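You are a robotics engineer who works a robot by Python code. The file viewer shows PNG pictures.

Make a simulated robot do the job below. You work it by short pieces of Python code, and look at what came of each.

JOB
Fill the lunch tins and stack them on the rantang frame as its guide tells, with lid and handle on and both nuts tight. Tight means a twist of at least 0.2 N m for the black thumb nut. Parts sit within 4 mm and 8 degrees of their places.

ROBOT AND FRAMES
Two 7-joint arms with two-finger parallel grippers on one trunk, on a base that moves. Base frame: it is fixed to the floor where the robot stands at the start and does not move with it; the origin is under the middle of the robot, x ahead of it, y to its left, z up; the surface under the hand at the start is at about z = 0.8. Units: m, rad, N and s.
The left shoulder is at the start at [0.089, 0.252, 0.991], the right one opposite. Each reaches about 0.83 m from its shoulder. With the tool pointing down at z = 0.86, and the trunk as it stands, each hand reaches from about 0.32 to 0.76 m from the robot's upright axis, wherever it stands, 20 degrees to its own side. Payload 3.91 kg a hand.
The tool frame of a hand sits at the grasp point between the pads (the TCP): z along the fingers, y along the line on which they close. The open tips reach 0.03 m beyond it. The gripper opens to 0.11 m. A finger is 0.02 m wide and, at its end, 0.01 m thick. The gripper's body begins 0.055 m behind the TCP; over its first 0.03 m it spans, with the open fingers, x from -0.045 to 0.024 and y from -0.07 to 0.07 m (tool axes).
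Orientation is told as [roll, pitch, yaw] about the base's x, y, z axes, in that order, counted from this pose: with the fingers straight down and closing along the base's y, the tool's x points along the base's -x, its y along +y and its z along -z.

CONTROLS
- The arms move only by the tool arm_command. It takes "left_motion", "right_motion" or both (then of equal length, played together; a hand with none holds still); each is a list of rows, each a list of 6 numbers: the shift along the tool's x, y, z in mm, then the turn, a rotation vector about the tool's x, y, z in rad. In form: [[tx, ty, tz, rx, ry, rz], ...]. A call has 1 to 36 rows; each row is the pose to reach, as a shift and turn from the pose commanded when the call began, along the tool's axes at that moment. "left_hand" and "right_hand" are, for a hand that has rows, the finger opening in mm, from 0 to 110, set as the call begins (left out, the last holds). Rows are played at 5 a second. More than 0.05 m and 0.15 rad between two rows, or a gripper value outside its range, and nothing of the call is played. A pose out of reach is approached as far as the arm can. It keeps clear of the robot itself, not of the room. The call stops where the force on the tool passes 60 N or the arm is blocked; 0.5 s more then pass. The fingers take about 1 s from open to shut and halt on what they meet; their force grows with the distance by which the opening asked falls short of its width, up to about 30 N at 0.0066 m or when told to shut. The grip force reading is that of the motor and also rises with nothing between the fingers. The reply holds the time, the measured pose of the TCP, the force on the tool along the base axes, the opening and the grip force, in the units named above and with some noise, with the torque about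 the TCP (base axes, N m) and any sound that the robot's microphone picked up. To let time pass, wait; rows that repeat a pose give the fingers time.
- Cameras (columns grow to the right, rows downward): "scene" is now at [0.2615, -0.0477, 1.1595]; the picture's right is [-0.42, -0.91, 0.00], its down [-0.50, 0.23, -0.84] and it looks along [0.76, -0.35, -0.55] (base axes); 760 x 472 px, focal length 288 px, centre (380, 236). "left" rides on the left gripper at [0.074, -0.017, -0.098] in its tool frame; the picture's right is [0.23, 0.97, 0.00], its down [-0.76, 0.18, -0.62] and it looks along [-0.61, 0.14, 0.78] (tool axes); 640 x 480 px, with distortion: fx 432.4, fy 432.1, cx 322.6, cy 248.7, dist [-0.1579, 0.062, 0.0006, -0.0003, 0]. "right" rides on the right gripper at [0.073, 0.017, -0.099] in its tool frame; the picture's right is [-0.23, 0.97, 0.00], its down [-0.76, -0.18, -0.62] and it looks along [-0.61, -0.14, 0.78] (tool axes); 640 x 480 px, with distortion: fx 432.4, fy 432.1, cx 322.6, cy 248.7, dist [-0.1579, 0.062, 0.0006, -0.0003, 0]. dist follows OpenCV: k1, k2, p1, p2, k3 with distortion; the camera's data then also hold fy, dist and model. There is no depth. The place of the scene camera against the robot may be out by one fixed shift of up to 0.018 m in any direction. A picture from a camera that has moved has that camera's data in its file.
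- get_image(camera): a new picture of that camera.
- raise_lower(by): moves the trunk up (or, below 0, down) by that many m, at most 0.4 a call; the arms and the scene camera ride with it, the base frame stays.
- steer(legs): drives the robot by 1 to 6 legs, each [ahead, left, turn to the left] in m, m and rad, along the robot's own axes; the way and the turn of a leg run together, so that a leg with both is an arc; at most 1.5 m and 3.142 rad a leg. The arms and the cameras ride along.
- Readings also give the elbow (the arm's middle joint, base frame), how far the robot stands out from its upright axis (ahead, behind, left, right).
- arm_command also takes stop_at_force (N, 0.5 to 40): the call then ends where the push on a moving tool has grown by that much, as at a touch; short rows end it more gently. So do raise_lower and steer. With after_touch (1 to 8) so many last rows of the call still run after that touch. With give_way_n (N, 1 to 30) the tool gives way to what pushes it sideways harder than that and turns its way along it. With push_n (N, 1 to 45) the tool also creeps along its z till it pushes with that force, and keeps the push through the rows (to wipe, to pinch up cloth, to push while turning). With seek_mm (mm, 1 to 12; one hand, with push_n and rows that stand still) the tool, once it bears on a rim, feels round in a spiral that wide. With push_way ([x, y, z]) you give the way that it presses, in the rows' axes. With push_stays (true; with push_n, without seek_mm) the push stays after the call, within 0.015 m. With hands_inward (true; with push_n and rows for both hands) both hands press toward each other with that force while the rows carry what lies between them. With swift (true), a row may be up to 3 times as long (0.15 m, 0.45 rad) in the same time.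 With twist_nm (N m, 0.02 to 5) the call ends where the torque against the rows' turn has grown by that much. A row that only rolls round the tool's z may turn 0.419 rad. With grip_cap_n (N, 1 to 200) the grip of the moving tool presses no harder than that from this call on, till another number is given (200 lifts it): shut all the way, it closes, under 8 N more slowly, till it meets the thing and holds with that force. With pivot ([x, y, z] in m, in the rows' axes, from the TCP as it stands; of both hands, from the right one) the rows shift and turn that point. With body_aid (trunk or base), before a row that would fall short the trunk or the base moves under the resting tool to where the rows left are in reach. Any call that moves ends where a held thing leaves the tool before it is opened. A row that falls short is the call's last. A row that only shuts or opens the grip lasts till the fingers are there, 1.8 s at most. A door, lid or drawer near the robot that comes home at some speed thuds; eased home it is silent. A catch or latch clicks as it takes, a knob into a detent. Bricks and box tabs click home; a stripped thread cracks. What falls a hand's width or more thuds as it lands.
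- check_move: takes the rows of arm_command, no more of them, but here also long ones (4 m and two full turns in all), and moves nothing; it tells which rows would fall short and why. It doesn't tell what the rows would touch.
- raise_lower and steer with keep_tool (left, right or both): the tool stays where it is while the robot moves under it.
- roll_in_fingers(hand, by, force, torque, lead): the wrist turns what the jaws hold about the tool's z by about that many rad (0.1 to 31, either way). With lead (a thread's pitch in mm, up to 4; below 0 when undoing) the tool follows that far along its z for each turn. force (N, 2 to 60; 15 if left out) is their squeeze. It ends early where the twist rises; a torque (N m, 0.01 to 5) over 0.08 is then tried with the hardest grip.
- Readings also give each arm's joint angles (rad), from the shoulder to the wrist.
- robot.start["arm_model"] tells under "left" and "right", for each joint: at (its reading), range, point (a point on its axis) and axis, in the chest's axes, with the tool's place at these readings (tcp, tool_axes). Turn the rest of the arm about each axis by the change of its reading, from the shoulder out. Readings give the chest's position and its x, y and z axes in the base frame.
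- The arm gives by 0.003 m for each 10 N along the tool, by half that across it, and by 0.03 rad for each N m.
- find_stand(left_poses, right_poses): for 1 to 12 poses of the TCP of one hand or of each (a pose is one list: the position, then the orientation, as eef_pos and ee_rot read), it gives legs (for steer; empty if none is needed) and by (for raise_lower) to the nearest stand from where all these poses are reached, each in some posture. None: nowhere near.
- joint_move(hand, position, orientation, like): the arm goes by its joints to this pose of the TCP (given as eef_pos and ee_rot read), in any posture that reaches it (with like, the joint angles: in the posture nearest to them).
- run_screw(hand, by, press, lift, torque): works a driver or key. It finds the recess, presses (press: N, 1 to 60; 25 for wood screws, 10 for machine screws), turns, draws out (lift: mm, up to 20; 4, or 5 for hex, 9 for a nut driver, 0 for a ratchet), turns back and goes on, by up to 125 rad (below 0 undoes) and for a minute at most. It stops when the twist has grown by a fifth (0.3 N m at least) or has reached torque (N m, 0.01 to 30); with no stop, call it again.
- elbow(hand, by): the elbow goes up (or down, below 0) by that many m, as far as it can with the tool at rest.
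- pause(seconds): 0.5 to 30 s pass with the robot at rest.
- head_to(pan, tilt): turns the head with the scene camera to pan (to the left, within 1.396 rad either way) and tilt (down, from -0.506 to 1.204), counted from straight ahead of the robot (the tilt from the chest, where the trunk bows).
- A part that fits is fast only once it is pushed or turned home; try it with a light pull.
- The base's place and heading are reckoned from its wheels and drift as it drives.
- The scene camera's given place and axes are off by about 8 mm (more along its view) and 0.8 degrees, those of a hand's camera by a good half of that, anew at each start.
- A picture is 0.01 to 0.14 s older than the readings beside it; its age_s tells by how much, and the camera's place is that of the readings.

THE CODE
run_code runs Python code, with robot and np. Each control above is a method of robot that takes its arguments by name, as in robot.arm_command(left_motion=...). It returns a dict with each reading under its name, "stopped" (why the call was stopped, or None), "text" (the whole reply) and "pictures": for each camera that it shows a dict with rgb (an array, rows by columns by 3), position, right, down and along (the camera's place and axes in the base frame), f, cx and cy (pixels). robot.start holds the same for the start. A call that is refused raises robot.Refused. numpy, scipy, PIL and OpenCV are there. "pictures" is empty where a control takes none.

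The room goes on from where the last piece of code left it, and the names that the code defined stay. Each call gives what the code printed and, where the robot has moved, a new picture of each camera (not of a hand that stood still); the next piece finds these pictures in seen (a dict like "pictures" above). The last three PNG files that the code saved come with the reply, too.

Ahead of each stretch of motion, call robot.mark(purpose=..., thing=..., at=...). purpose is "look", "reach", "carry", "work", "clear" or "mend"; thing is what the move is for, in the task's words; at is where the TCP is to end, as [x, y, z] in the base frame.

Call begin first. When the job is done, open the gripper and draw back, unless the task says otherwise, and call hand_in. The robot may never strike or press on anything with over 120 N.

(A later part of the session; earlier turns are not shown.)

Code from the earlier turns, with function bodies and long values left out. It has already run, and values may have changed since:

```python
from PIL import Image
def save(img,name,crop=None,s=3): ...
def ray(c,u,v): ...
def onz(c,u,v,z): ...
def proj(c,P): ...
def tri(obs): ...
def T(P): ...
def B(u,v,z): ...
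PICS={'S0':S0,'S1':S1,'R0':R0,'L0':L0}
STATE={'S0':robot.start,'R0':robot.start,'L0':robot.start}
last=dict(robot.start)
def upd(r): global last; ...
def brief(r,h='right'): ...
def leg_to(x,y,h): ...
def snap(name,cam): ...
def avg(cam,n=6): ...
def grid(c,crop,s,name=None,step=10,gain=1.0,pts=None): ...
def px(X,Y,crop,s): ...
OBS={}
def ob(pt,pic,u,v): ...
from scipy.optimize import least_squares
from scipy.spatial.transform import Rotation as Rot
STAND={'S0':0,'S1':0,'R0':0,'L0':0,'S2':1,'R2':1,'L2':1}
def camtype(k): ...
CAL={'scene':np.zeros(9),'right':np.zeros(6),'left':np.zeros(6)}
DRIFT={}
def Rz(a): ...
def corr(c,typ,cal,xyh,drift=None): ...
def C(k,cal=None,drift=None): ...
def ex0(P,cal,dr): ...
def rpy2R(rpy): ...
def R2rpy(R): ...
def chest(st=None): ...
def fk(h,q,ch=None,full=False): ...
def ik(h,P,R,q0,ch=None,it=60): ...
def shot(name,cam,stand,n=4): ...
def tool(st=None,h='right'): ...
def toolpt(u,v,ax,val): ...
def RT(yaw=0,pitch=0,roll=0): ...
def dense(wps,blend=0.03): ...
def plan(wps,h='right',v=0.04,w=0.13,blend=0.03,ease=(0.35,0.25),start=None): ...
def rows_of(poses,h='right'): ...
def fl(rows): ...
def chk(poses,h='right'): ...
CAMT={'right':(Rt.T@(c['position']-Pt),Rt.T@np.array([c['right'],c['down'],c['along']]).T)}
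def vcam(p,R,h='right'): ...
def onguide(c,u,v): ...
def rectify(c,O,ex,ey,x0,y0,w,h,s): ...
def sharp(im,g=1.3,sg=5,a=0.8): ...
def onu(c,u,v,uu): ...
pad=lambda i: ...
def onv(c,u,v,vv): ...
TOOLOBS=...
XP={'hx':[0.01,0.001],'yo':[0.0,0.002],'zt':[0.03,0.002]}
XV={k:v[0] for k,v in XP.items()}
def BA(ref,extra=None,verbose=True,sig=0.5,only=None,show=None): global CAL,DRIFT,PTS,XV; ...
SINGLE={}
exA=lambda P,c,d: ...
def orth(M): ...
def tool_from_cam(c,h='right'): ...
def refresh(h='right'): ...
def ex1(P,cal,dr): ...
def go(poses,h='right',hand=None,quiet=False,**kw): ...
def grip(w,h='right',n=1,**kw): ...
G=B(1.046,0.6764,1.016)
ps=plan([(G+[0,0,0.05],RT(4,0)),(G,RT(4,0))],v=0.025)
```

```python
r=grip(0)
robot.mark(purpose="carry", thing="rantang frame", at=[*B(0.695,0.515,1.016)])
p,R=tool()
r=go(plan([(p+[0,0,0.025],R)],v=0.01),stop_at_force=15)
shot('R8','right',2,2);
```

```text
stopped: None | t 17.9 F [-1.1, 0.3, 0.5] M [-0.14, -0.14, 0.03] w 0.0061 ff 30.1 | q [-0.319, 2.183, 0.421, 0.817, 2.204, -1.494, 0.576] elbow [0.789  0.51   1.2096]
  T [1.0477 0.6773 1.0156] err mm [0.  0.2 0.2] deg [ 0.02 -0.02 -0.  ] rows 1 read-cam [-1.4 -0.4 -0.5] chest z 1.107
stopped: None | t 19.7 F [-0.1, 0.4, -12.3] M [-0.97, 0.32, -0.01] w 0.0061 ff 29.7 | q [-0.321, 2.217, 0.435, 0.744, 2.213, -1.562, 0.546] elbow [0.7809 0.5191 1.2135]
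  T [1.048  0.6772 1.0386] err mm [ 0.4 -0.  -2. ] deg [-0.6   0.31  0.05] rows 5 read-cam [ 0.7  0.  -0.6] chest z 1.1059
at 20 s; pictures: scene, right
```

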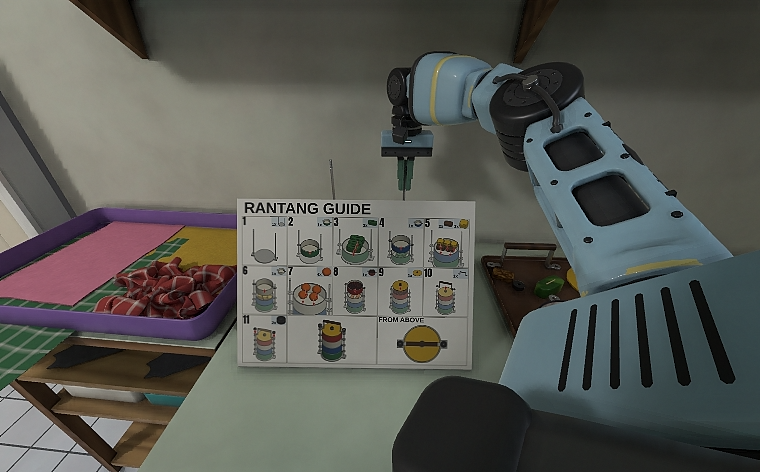

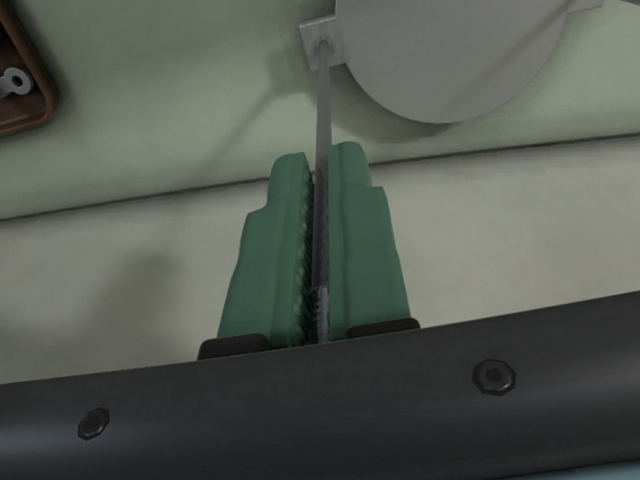

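```python
p,R=tool()
ps=plan([(B(1.045,0.677,1.075),R),(B(0.975,0.672,1.135),R)],v=0.02,ease=(0.25,0.2))
print(chk(ps))
r=go(ps)
shot('R9','right',2,2);
for k,pts in [('S2',[(419,304),(423,311),(430,312.5),(585,316),(409.5,207)])]:
    for p_ in pts: print(k,p_,T(onz(C(k),*p_,0.82)))
```

```text
every row is in reach
stopped: None | t 22.2 F [-0.4, -0.2, -11.7] M [-0.93, 0.34, -0.03] w 0.0061 ff 30.0 | q [0.119, 2.224, 0.3, 1.079, 2.18, -1.689, 0.756] elbow [0.7505 0.4598 1.2731]
  T [0.9759 0.6695 1.1356] err mm [ 0.9 -2.5  0.6] deg [ 0.49  0.03 -0.04] rows 10 read-cam [-1.2 -0.9 -1.2] chest z 1.1038
S2 (419, 304) [0.6718 0.4371 0.82  ]
S2 (423, 311) [0.6568 0.431  0.82  ]
S2 (430, 312.5) [0.6547 0.4199 0.82  ]
S2 (585, 316) [0.6729 0.1738 0.82  ]
S2 (409.5, 207) [1.0374 0.4561 0.82  ]
at 22 s; pictures: scene, right
```

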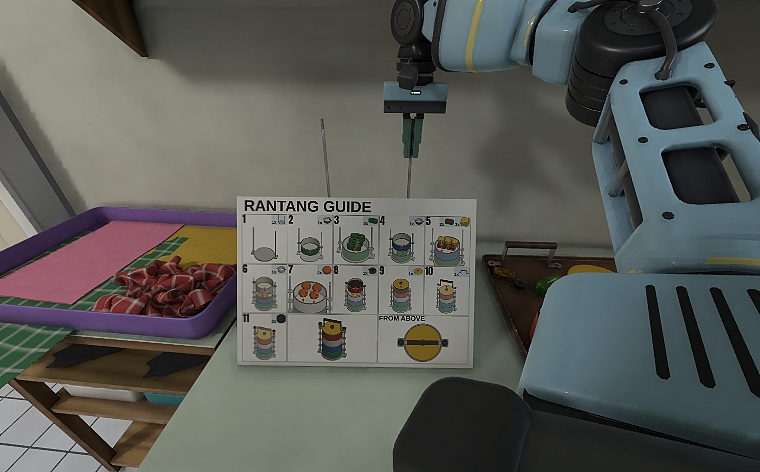

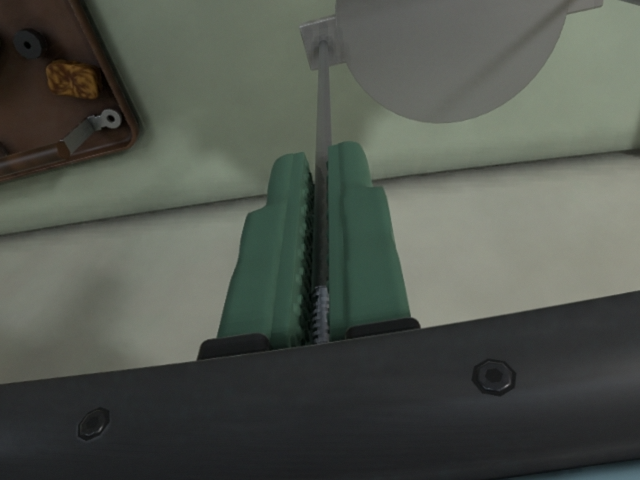

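```python
P=B(0.229,0.125,0); lg=leg_to(P[0],P[1],last['robot x, y, heading'][2]); print(P,lg)
r=upd(robot.steer(legs=[lg])); print(r['text']); refresh()
shot('S10','scene',3,4); shot('R10','right',3,4);
```

```text
[0.2603 0.0183 0.    ] [-0.36979921957786044, -0.22584138623903866, 0.0]
time: 25.5
left_eef_pos: [0.6337, 0.4127, 1.1957]
left_ee_rot: [0.001, 0.002, 0.627]
left_force: [-0.3, 0.4, 0.3]
left_ft_torque: [-0.02, 0.0, 0.04]
left_grip_width: 0.1101
left_finger_force: 0.1
left_joint angles: [2.569, 0.276, -1.396, 1.143, 1.887, -2.018, 0.983]
left_elbow: [0.3666, 0.4792, 1.2474]
right_eef_pos: [0.9918, -0.1965, 1.1341]
right_ee_rot: [0.001, 0.0, -0.351]
right_force: [-0.3, -0.1, -11.0]
right_ft_torque: [-0.99, 0.34, 0.0]
right_grip_width: 0.0061
right_finger_force: 30.0
right_joint angles: [0.122, 2.22, 0.3, 1.082, 2.18, -1.686, 0.757]
right_elbow: [0.6993, -0.2937, 1.2718]
trunk travel left (down, up): [-0.357, 0.158]
robot x, y, heading: [0.258, 0.0152, 0.627]
stands out: [0.591, 0.304, 0.388, 0.653]
chest position: [0.3023, 0.0463, 1.1029]
chest axes: [[0.6995, 0.5055, -0.5052], [-0.5854, 0.8107, 0.0006], [0.4099, 0.2954, 0.863]]
head pan, tilt: [-0.948, 0.552]
at 25 s; pictures: scene, right, left
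```

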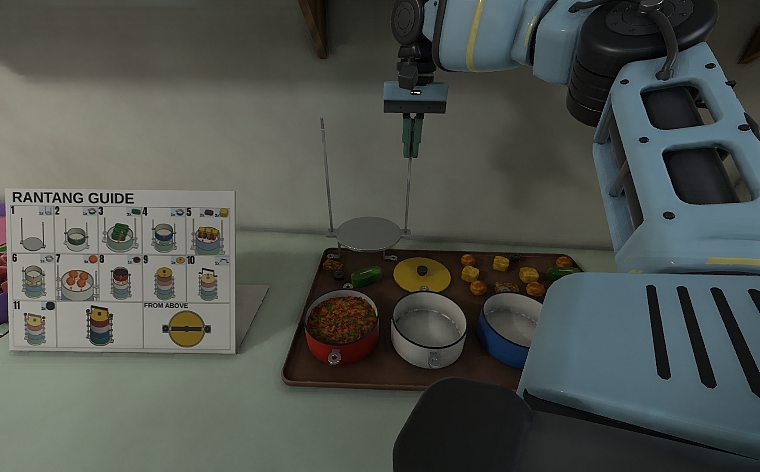

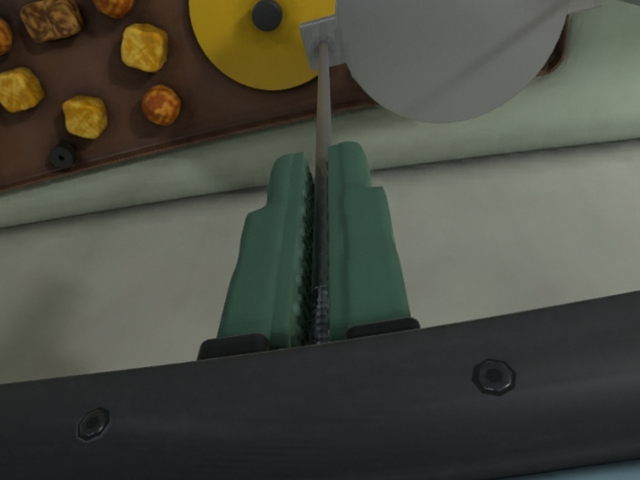

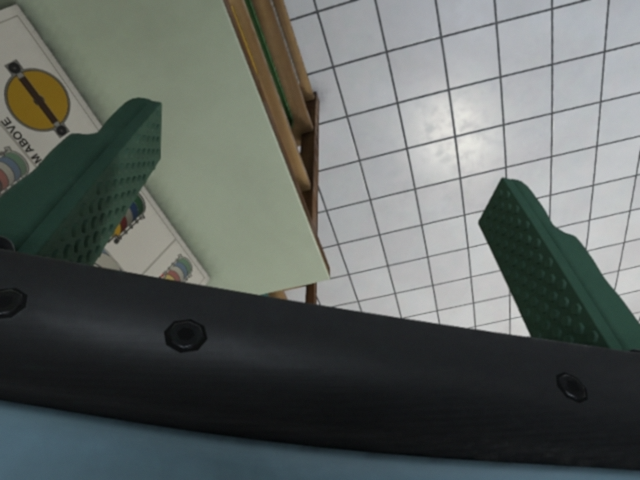

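```python
shot('L10','left',3,3)
robot.mark(purpose="look", thing="place for the frame", at=list(tool()[0]))
r=upd(robot.head_to(pan=-0.62,tilt=0.85)); refresh()
shot('S11','scene',3,4)
grid(PICS['S10'],(275,205,590,395),5,'a.png',gain=1.7)
grid(PICS['R10'],(0,0,320,200),5,'b.png',gain=1.5)
grid(PICS['S10'],(0,105,430,365),3,'c.png',gain=1.4,step=20);
```

```text
at 27 s; pictures: scene, a.png, b.png, c.png
```

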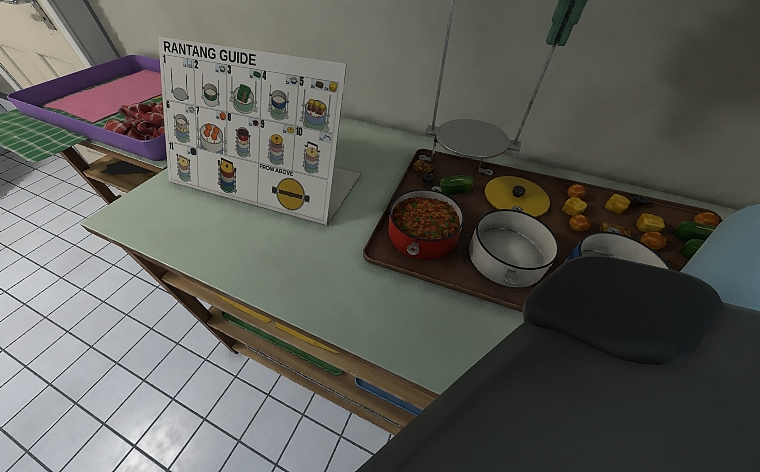

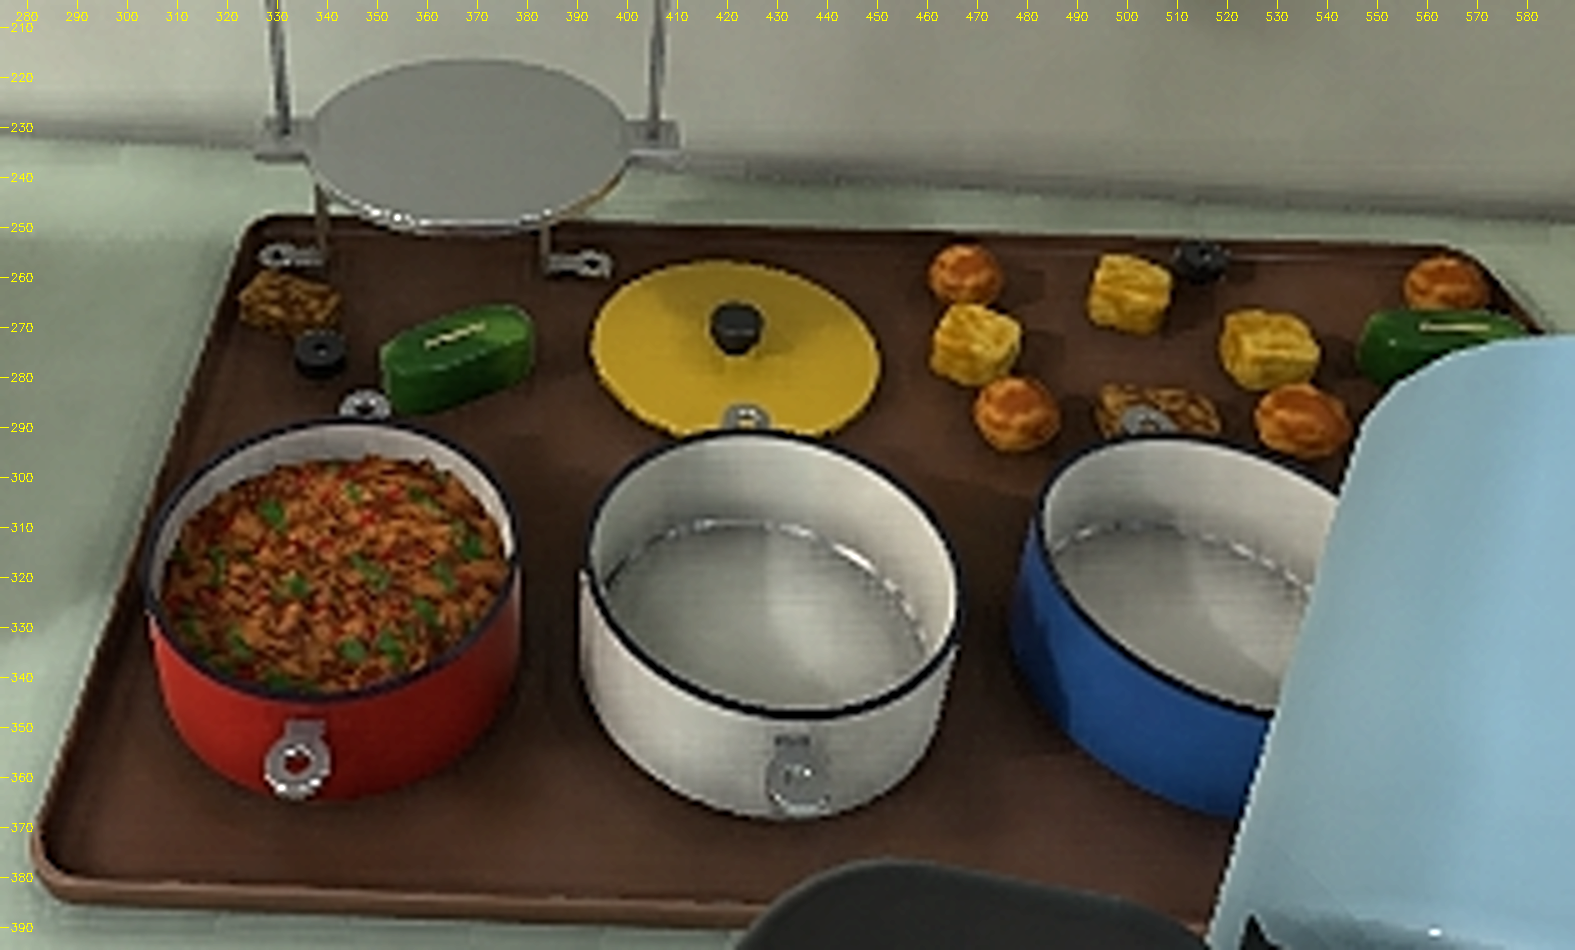

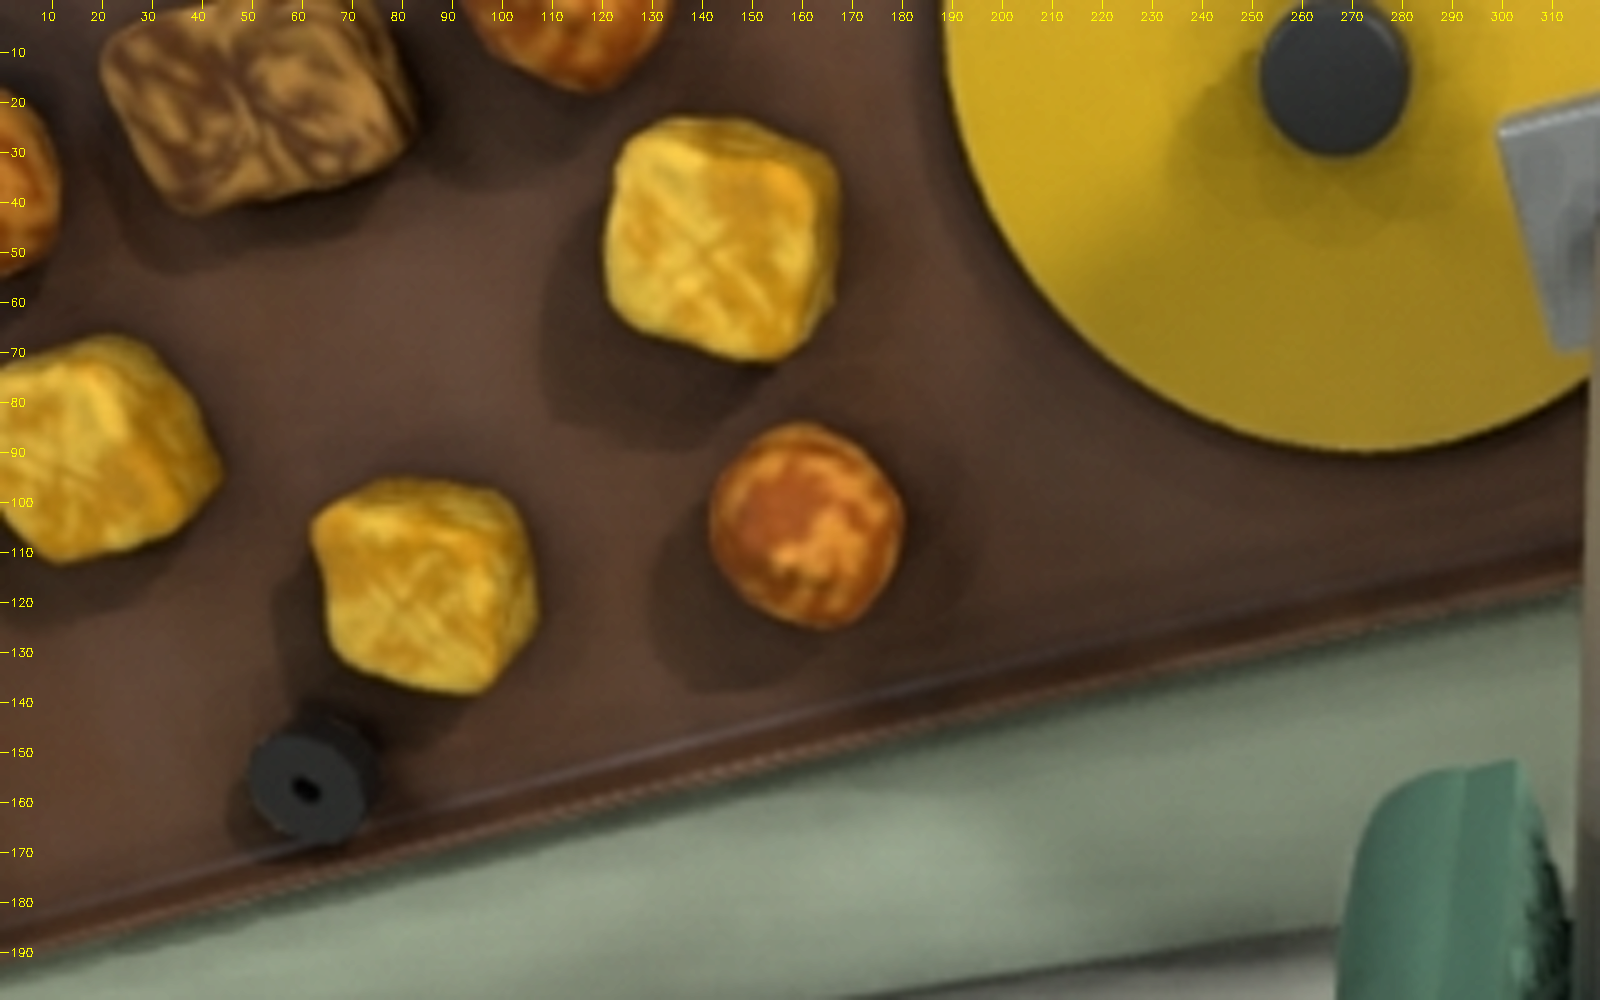

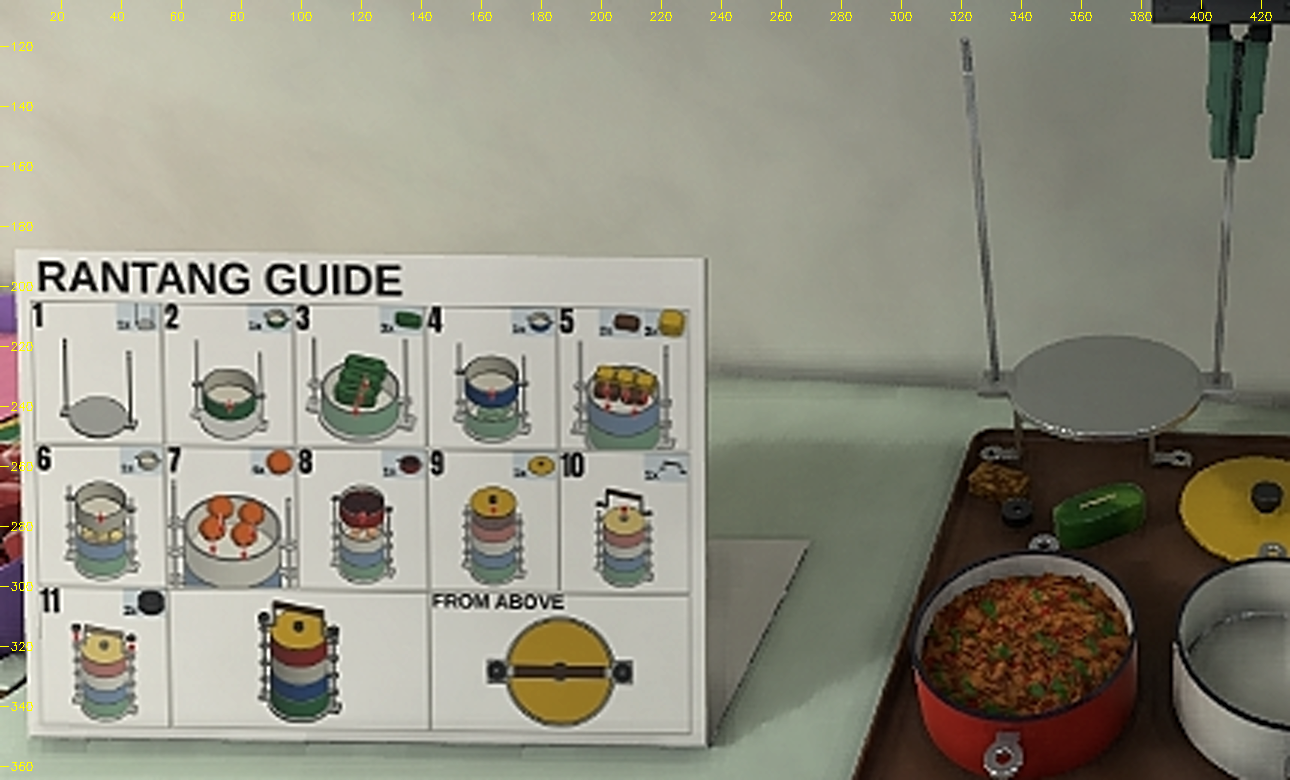

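```python
grid(PICS['S11'],(355,110,730,310),4,'a.png',gain=1.7)
grid(PICS['S11'],(70,25,380,300),4,'b.png',gain=1.3,step=20);
grid(PICS['R9'],(0,0,200,200),5,'c.png',gain=1.5);
```

```text
at 27 s; pictures: a.png, b.png, c.png
```

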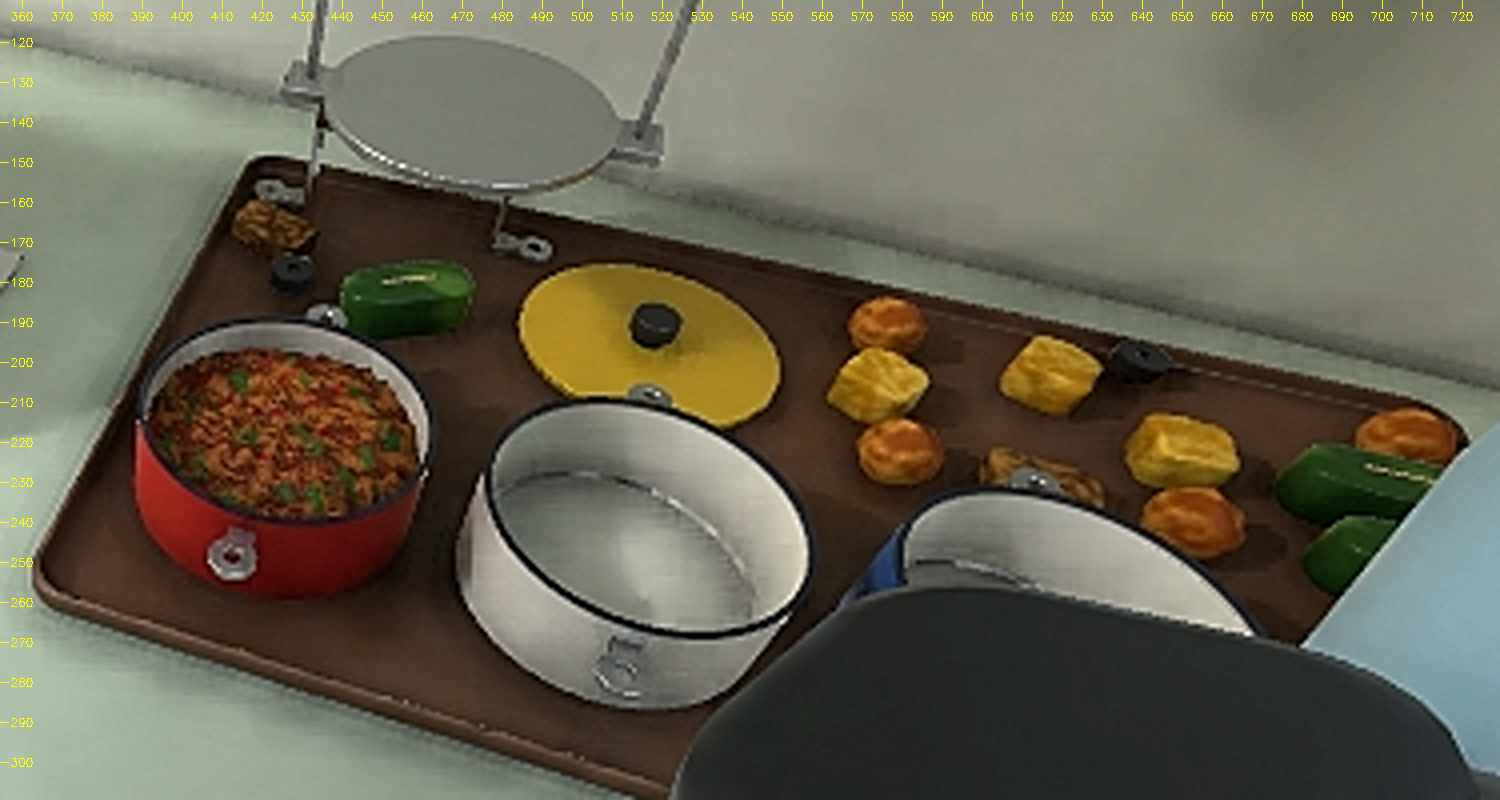

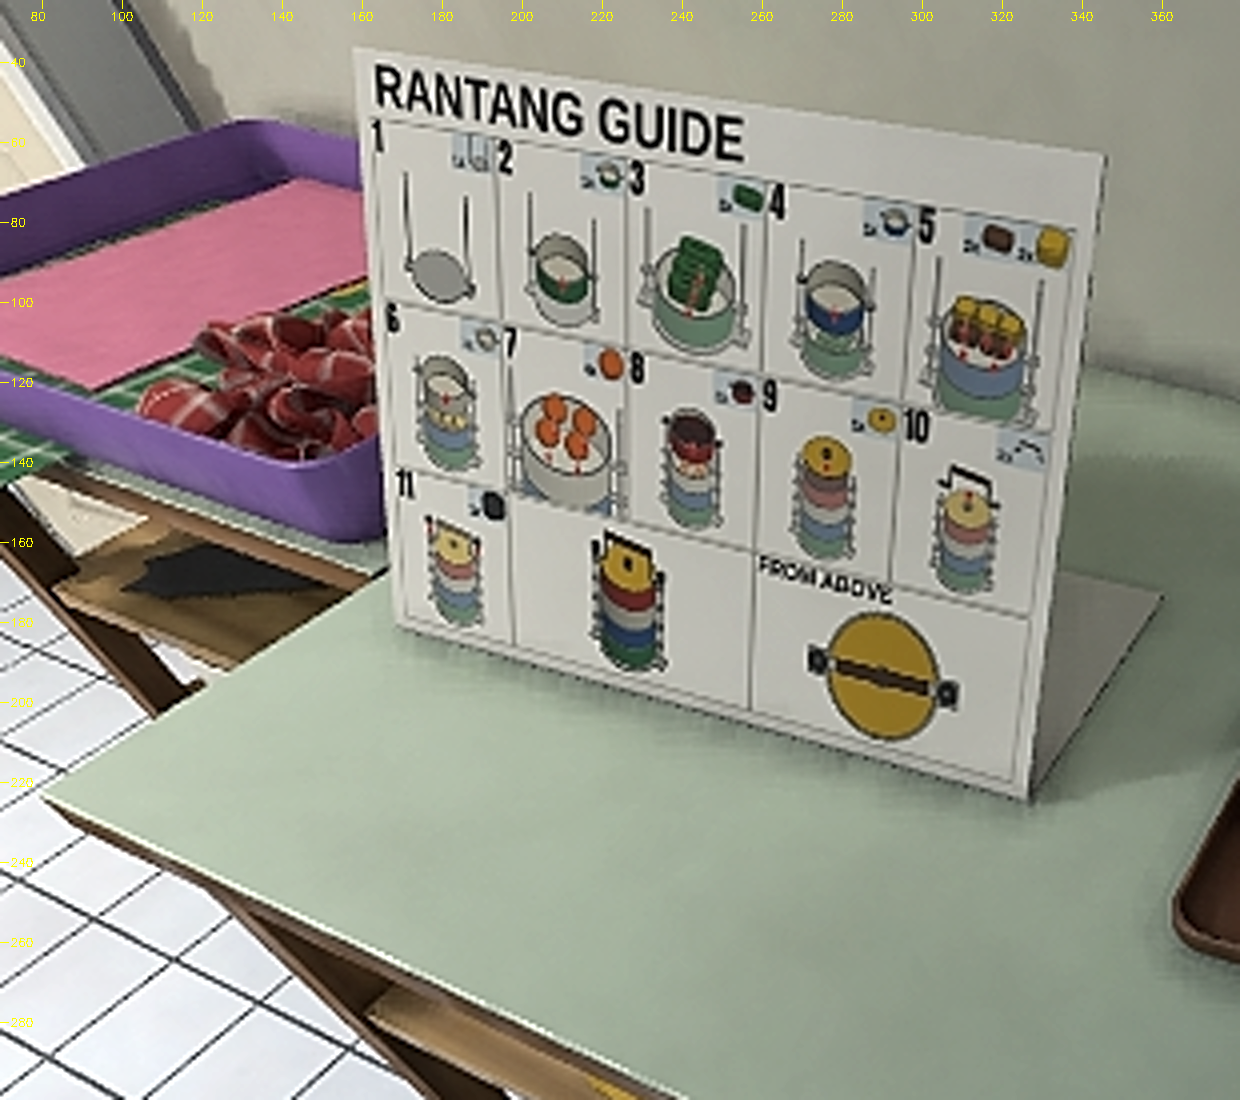

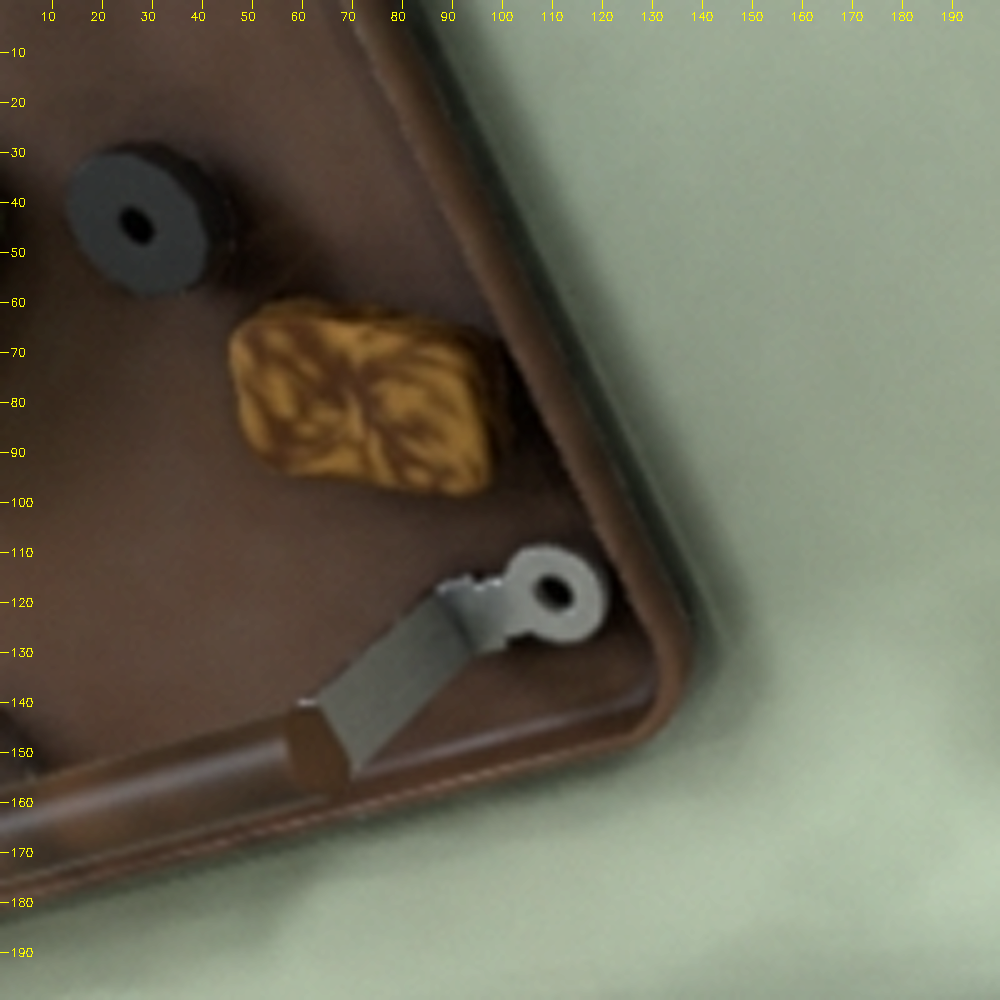

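```python
def obs(pic,crop,s,lst):
    for n,X,Y in lst: ob(n,pic,*px(X,Y,crop,s))
obs('S10',(275,205),5,[('red_ear',297,762),('white_ear',797,779),('red_ear2',365,408),('white_ear2',746,423),('blue_ear2',1146,425),('knob',737,318),('nut1',320,349),('nut2',1203,257),('hhole_l',278,255),('hhole_r',592,263),('fb_r',654,134),('fb_l',284,131)])
obs('S10',(0,105),3,[('g_tl',16,249),('g_tr',705,257),('g_br',709,744),('g_bl',29,735),('fa_c',559,671),('x_a',430,593),('x_b',297,447),('g_foot',810,541),('p1',220,506),('p2',251,513),('p3',212,528),('p4',244,534),('ft_l',964,38)])
obs('S11',(355,110),4,[('red_ear',232,555),('white_ear',619,674),('red_ear2',327,318),('white_ear2',650,398),('blue_ear2',1037,483),('knob',656,316),('nut1',293,268),('nut2',1141,357),('hhole_l',271,188),('hhole_r',535,246),('fb_r',640,136),('fb_l',313,79)])
obs('S11',(70,25),4,[('g_tl',353,47),('g_tr',1105,154),('g_br',1029,798),('g_bl',397,624),('fa_c',882,676),('x_a',755,551),('x_b',627,343),('g_foot',1163,597),('p1',554,407),('p2',584,420),('p3',547,432),('p4',577,446)])
obs('R10',(0,0),5,[('knob',1334,83),('nut2',305,789)])
obs('R9',(0,0),5,[('nut1',135,226),('hhole_l',552,593)])
ob('fb_r','R10',323.5,46); ob('rod_r_base','R7',325,45.5)
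exB=lambda P,c,d:exA(P,c,d)+[(P[a][2]-P['white_ear'][2])/0.0005 for a in ['red_ear2','white_ear2','blue_ear2']]+[(P['nut1'][2]-P['nut2'][2])/0.0005,(P['g_foot'][2]-P['g_br'][2])/0.001]
BA(3,exB)
```

```text
cal {'scene': array([ 0.007 ,  0.002 , -0.0111, -0.0043,  0.0146, -0.0016,  0.0057, -0.0023, -0.0002]), 'right': array([ 0.0007, -0.0004,  0.0098, -0.0106, -0.0049,  0.0029]), 'left': array([-0.002 ,  0.0023, -0.0019, -0.0027, -0.0027, -0.0008])} 
sd [0.0009 0.0016 0.001  0.0012 0.0013 0.0008 0.001  0.001  0.0024 0.0003 0.001  0.0013 0.0017 0.0018 0.0013 0.0023 0.0022 0.0048 0.0045 0.0044 0.005 ] 
drift {0: array([0.0007, 0.0022, 0.0069]), 1: array([-0.0032, -0.0018,  0.0045]), 2: array([-0.0063,  0.0003,  0.0022])} {'hx': 0.0097, 'yo': 0.0013, 'zt': 0.0313}
red_ear [0.6897 0.3413 0.8549] [0.001  0.0006 0.0017] {'S0': (-0.0, -0.4), 'S1': (-0.1, -0.1), 'S2': (0.3, 0.0), 'L0': (-0.1, 0.1), 'S10': (-0.2, 0.0), 'S11': (0.0, 0.2)}
white_ear [0.6993 0.1783 0.8551] [0.0008 0.0008 0.0017] {'S0': (0.2, -0.1), 'S1': (-0.5, -0.0), 'S2': (0.3, 0.3), 'R0': (0.1, 0.5), 'S10': (-0.4, 0.4), 'S11': (0.8, -0.3)}
blue_ear [0.7149 0.0083 0.8555] [0.0012 0.0012 0.0017] {'S0': (0.0, 0.0), 'S1': (-0.5, -0.3), 'R0': (-0.7, -0.5)}
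green_ear [ 0.718  -0.1465  0.8552] [0.0014 0.0016 0.0017] {'S0': (-0.3, 0.2), 'R0': (-0.1, -0.0)}
knob [0.9764 0.1874 0.8282] [0.0007 0.0006 0.0017] {'S0': (0.2, 0.4), 'S1': (0.6, 0.6), 'S2': (-0.1, -0.7), 'S10': (-0.2, -0.1), 'S11': (0.6, -0.1), 'R10': (0.5, -0.2)}
hl [1.0273 0.4103 0.8722] [0.0032 0.0012 0.002 ] {'S0': (-0.1, 0.5), 'S1': (-0.1, -0.5), 'S2': (0.2, -0.3)}
hr [1.0349 0.285  0.8726] [0.003  0.0014 0.002 ] {'S0': (-0.3, -0.1), 'S1': (0.3, 0.7), 'S2': (-0.2, -0.1)}
hhole_r [1.0387 0.2629 0.8106] [0.0015 0.001  0.0017] {'S0': (1.0, 0.3), 'S1': (-0.3, -0.1), 'S2': (-0.4, 0.1), 'R4': (-0.1, 0.2), 'S10': (-0.2, 0.0), 'S11': (0.0, 0.1)}
rod_r_top [1.0402 0.6758 1.0558] [0.0009 0.001  0.0016] {'S0': (-0.1, 0.3), 'S1': (0.5, 0.3), 'S3': (0.6, 0.1), 'R6': (0.2, 0.1)}
rod_l_top [1.0276 0.8491 1.0558] [0.0028 0.0014 0.0017] {'S0': (-0.3, -0.5), 'S1': (0.6, 0.1), 'S2': (0.0, 0.1), 'S3': (-0.1, 0.3)}
g_tr [0.8646 0.5506 1.0644] [0.0013 0.0008 0.0016] {'S0': (-0.5, -0.1), 'S1': (1.0, -0.1), 'S2': (0.0, 0.7), 'S3': (-0.1, 0.1), 'S10': (-0.1, 0.2), 'S11': (0.2, -0.3)}
g_br [0.7142 0.5374 0.8045] [0.001  0.0008 0.0017] {'S0': (0.3, -0.3), 'S1': (-0.1, 0.5), 'S2': (0.4, -0.1), 'R2': (-0.2, -0.1), 'S3': (-0.2, -0.5), 'S10': (-1.0, 0.3), 'S11': (-0.5, 0.3)}
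g_foot [0.9003 0.5517 0.8043] [0.0024 0.001  0.0019] {'S0': (-0.0, -0.8), 'S1': (-0.2, 0.4), 'S10': (-0.1, 0.4), 'S11': (0.2, -0.2)}
rod_r_base [1.0423 0.6768 0.8048] [0.0013 0.0011 0.0021] {'S0': (-0.1, 0.3), 'S1': (0.0, -0.6), 'R6': (1.2, 3.6), 'R7': (-1.3, -2.7)}
fa_c [0.7282 0.6285 0.8445] [0.0012 0.0009 0.0017] {'S0': (-0.1, 0.5), 'S1': (-0.1, 0.0), 'S2': (0.2, 0.0), 'R2': (0.3, 0.3), 'S3': (0.3, -0.1), 'S10': (0.3, -0.1), 'S11': (0.1, 0.0)}
g_bl [0.6775 0.956  0.8046] [0.0016 0.0017 0.0017] {'S1': (-0.3, 0.2), 'S2': (-0.1, 0.1), 'S3': (-0.1, -0.3), 'R3': (-0.6, -0.0), 'S10': (-0.0, 0.4), 'S11': (-0.5, 0.1)}
g_tl [0.8283 0.97   1.0641] [0.0022 0.0017 0.0016] {'S2': (0.0, -0.0), 'S3': (0.0, 0.3), 'S10': (-0.0, 0.1), 'S11': (0.0, -0.5)}
x_a [0.7468 0.7114 0.8851] [0.0011 0.001  0.0017] {'S3': (-0.1, 0.5), 'R3': (0.1, -0.2), 'R2': (0.1, 0.8), 'S2': (0.2, 0.3), 'S10': (0.1, -0.7), 'S11': (0.4, 0.3)}
x_b [0.7837 0.7954 0.9622] [0.0014 0.0011 0.0017] {'S3': (-0.3, -0.2), 'R3': (-0.1, -0.1), 'S2': (-0.4, -0.3), 'S10': (-0.1, -0.4), 'S11': (0.4, 0.9)}
x_c [0.7335 0.8733 0.8852] [0.0016 0.0014 0.0019] {'S3': (-0.6, 0.1), 'R3': (-0.4, -0.3), 'S2': (-0.3, -0.3)}
p1 [0.7602 0.8406 0.9299] [0.0014 0.0013 0.0017] {'S3': (0.1, -0.4), 'R3': (0.3, -0.0), 'S2': (0.2, 0.0), 'S10': (0.1, 0.1), 'S11': (0.2, 0.1)}
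p2 [0.7596 0.8209 0.9273] [0.0014 0.0012 0.0017] {'S3': (0.4, -0.0), 'R3': (0.2, 0.1), 'S2': (0.2, 0.2), 'S10': (-0.0, -0.2), 'S11': (-0.0, 0.1)}
p3 [0.7534 0.8455 0.9179] [0.0014 0.0013 0.0018] {'S3': (0.2, -0.5), 'R3': (0.5, -0.0), 'S2': (0.1, 0.0), 'S10': (0.3, 0.0), 'S11': (0.3, -0.0)}
p4 [0.7534 0.8262 0.915 ] [0.0014 0.0012 0.0017] {'S3': (-0.1, -0.1), 'R3': (0.1, -0.1), 'S2': (0.0, 0.2), 'S10': (0.1, -0.0), 'S11': (0.1, -0.3)}
hhole_l [1.028  0.4339 0.8105] [0.0011 0.0009 0.0016] {'R6': (0.3, 0.6), 'S2': (-0.1, 0.0), 'S0': (-1.1, 0.3), 'S10': (0.0, -0.1), 'S11': (-0.1, 0.1), 'R9': (-0.9, -0.4)}
nut1 [0.9416 0.3907 0.8195] [0.0011 0.0009 0.0014] {'R4': (0.3, -0.4), 'S2': (0.1, 0.7), 'S10': (0.1, -0.2), 'S11': (0.2, -0.1), 'R9': (-0.1, 0.2)}
red_ear2 [0.8613 0.3513 0.8551] [0.0017 0.0009 0.0018] {'S10': (0.0, 0.1), 'S11': (-0.0, -0.1)}
white_ear2 [0.8698 0.1885 0.8551] [0.0015 0.0011 0.0018] {'S10': (-0.0, -0.2), 'S11': (-0.0, 0.2)}
blue_ear2 [0.887  0.018  0.8551] [0.0013 0.0014 0.0018] {'S10': (0.1, -0.3), 'S11': (-0.2, 0.2)}
nut2 [ 1.0719 -0.0681  0.8191] [0.0009 0.0012 0.0015] {'S10': (-0.1, -0.8), 'S11': (0.8, -0.7), 'R10': (0.2, -0.4)}
fb_r [0.9869 0.2342 0.9246] [0.0006 0.0005 0.0019] {'S10': (-0.1, 0.3), 'S11': (-0.8, -0.5), 'R10': (-0.3, 0.0)}
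fb_l [0.9655 0.4043 0.9269] [0.0264 0.0049 0.0151] {'S10': (0.7, 0.6), 'S11': (-0.5, -0.7)}
at 27 s; pictures: none, as the robot has not moved
```

```python
ims=[grid(PICS[k],(295,0,355,80),8,gain=1.8) for k in ['R6','R7','R10']]
Image.fromarray(np.hstack(ims)).save('a.png')
print(T(tool()[0]),last['right_ee_rot'])
for k,pts in [('S11',[(81,223.5),(240,298),(440,394)]),('L10',[(223,0),(329,277)])]:
    for p_ in pts: print(k,p_,T(onz(C(k),*p_,0.803)))
for p_ in [(363.3,254),(366,259),(371,261),(388,205),(500,300)]: print(T(onz(C('S11'),*p_,0.818)))
```

```text
[0.9841 0.2325 1.1348] [np.float64(0.0008633949435183363), np.float64(0.0009635761598414394), np.float64(-0.3529554499675167)]
S11 (81, 223.5) [0.5017 1.0011 0.803 ]
S11 (240, 298) [0.505  0.5809 0.803 ]
S11 (440, 394) [0.505  0.2278 0.803 ]
L10 (223, 0) [0.5034 0.5982 0.803 ]
L10 (329, 277) [0.504  1.0038 0.803 ]
[0.6679 0.4273 0.818 ]
[0.6596 0.4176 0.818 ]
[0.6594 0.4073 0.818 ]
[0.8103 0.4387 0.818 ]
[0.6776 0.179  0.818 ]
at 27 s; pictures: a.png
```

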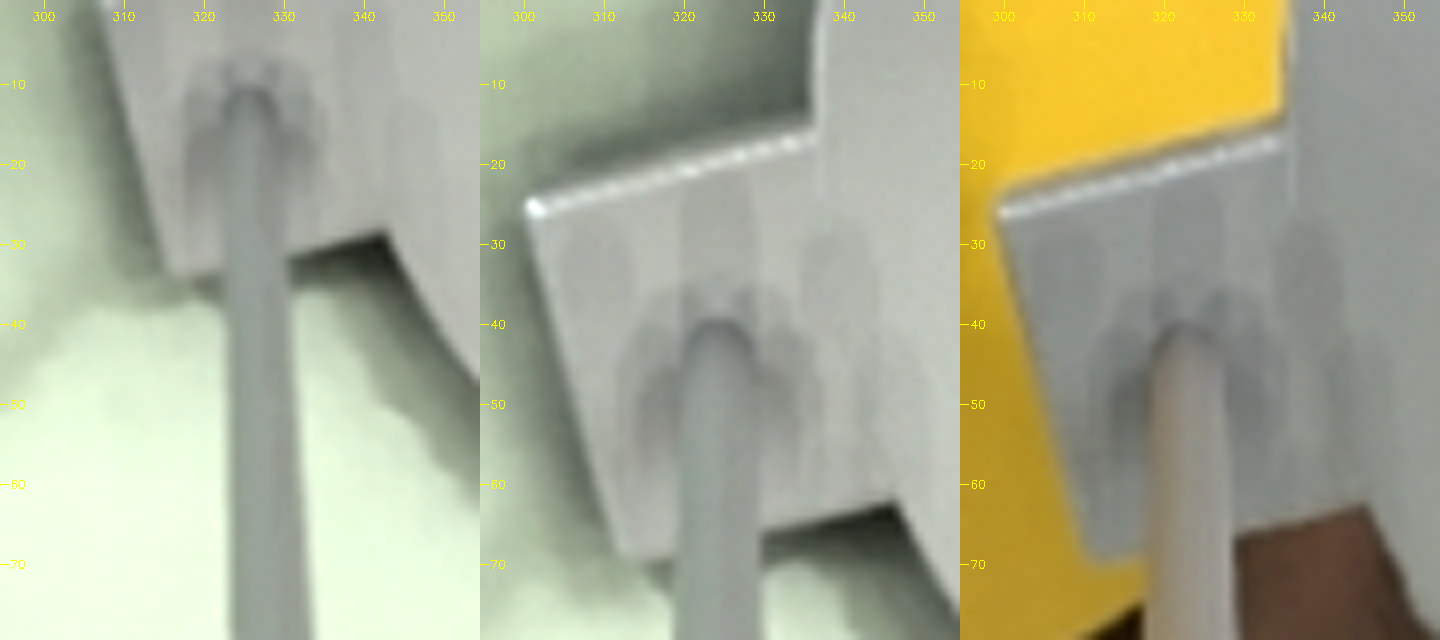

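```python
ob('rod_r_base','R6',325.7,14.0); ob('rod_r_base','R7',324.3,44.0); ob('fb_r','R10',322.6,44.3)
FR=B(0.6985,0.503,0)
robot.mark(purpose="carry", thing="rantang frame", at=[FR[0],FR[1],1.016])
ps=plan([(B(0.80,0.33,1.135),RT(45)),(B(0.6985,0.475,1.115),RT(84)),(FR+[0,0,1.085],RT(84)),(FR+[0,0,1.032],RT(84))],v=0.032,w=0.1,ease=(0.25,0.2))
t=chk(ps); print(len(ps),t)
if t.startswith('every'):
    r=go(ps); shot('S12','scene',3,2); shot('R12','right',3,2)
```

```text
20 every row is in reach
stopped: None | t 31.5 F [-0.7, -0.1, -11.7] M [-0.4, -0.95, -0.02] w 0.0061 ff 30.2 | q [-0.487, 2.546, 1.117, 1.497, 2.019, -1.492, 0.367] elbow [0.748  0.1983 1.2337]
  T [0.6979 0.5042 1.0328] err mm [-0.6  1.2  0.8] deg [ 0.39 -0.63  0.19] rows 20 read-cam [-0.1 -0.5  0.7] chest z 1.1012
at 31 s; pictures: scene, right
```

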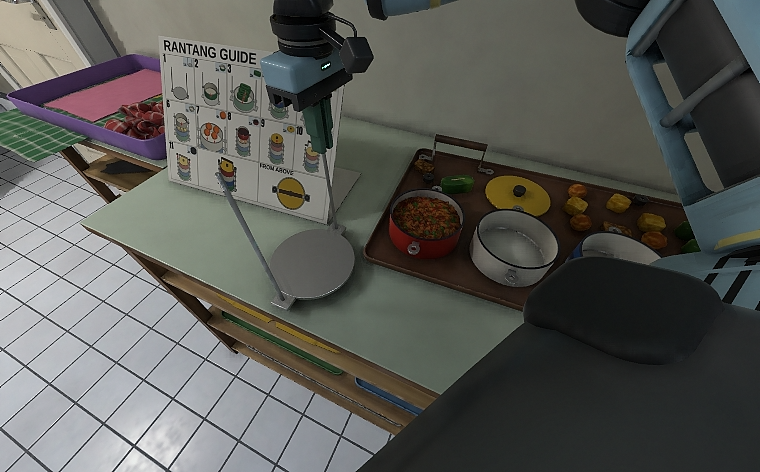

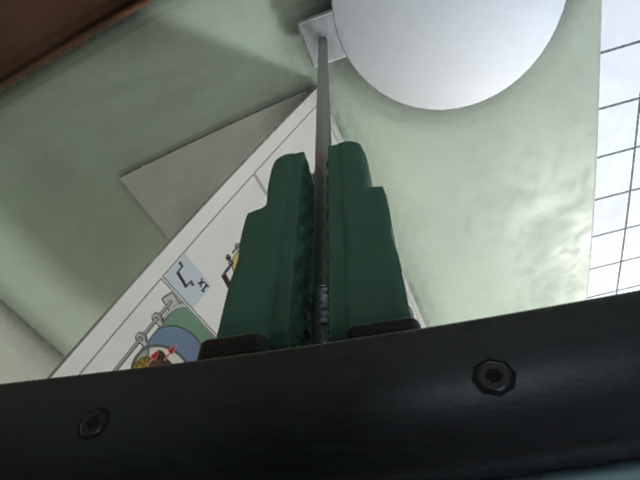

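```python
p,R=tool()
r=go(plan([(p-[0,0,0.024],RT(84))],v=0.004,ease=(1,1)),stop_at_force=8)
```

```text
stopped: stopped in row 7 (right hand): the force on the tool changed by as much as was asked; the commanded pose now lies on the row's line, as far along as the tool got | t 33.5 F [0.0, -0.3, -9.7] M [-0.41, -0.93, 0.01] w 0.0061 ff 30.0 | q [-0.513, 2.546, 1.105, 1.496, 2.023, -1.471, 0.358] elbow [0.7539 0.2016 1.2275]
  T [0.6974 0.5036 1.0171] err mm [-0.5 -0.6  8.4] deg [-0.31  0.47  0.15] rows 7 read-cam [-0.   1.6 -1. ] chest z 1.1011
   ["stopped in row 7 (right hand): the force on the tool changed by as much as was asked; the commanded pose now lies on the row's line, as far along as the tool got"]
at 34 s; pictures: scene, right
```

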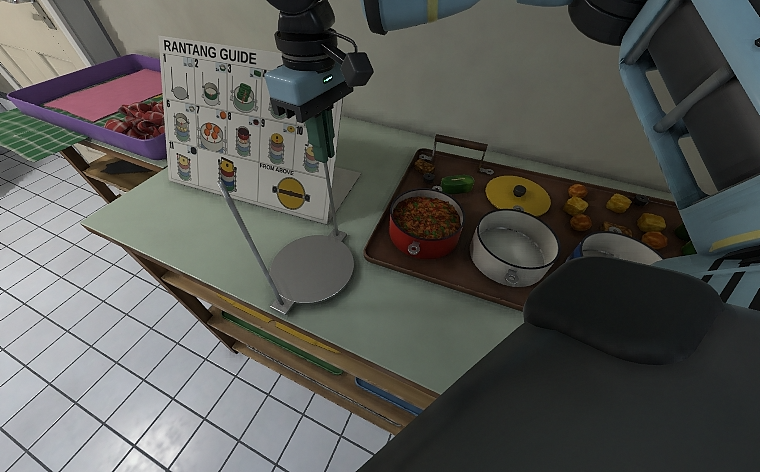

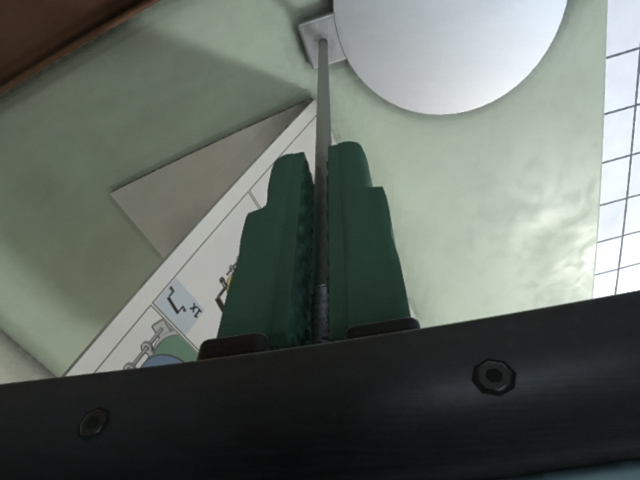

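```python
rb=B(0.699,0.503,1.056); rf=B(0.527,0.512,1.056)
for u,v,z,yaw in [(0.66,0.46,1.13,84),(0.66,0.46,1.15,90),(0.68,0.47,1.15,95),(0.64,0.47,1.13,84),(0.65,0.48,1.16,84),(0.67,0.49,1.16,84)]:
    c=vcam(B(u,v,z),RT(yaw)); print((u,v,z,yaw),proj(c,[rb,rf,rb-[0,0,.25],rf-[0,0,.25]]).round().tolist())
p,R=tool()
r=go([(p-[0,0,0.002],R)])
robot.mark(purpose="clear", thing="rantang frame", at=[*B(0.699,0.503,1.11)])
r=grip(30)
```

```text
(0.66, 0.46, 1.13, 84) [[275.0, 230.0], [647.0, 143.0], [299.0, 73.0], [481.0, 24.0]]
(0.66, 0.46, 1.15, 90) [[268.0, 202.0], [608.0, 153.0], [295.0, 64.0], [470.0, 35.0]]
(0.68, 0.47, 1.15, 95) [[294.0, 175.0], [638.0, 153.0], [309.0, 48.0], [486.0, 36.0]]
(0.64, 0.47, 1.13, 84) [[228.0, 225.0], [604.0, 135.0], [276.0, 70.0], [457.0, 19.0]]
(0.65, 0.48, 1.16, 84) [[247.0, 170.0], [593.0, 84.0], [284.0, 49.0], [457.0, -1.0]]
(0.67, 0.49, 1.16, 84) [[276.0, 141.0], [637.0, 50.0], [299.0, 32.0], [476.0, -18.0]]
stopped: None | t 33.8 F [1.0, -3.7, -6.3] M [-0.51, -0.92, 0.01] w 0.0061 ff 29.6 | q [-0.513, 2.546, 1.105, 1.496, 2.023, -1.471, 0.358] elbow [0.7539 0.2016 1.2275]
  T [0.6974 0.5035 1.0171] err mm [-0.1 -0.1  2. ] deg [-0.   -0.   -0.02] rows 1 read-cam [ 0.   1.6 -1. ] chest z 1.1012
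stopped: None | t 34.9 F [-0.2, 0.3, -0.1] M [0.0, 0.02, -0.02] w 0.0299 ff 0.0 | q [-0.511, 2.546, 1.105, 1.496, 2.025, -1.471, 0.358] elbow [0.7539 0.2016 1.2275]
  T [0.6969 0.5034 1.0173] err mm [-0.5 -0.1  0.2] deg [-0.03  0.03  0.03] rows 1 read-cam [ 1.7  0.4 -1.4] chest z 1.1012
at 35 s; pictures: scene, right
```

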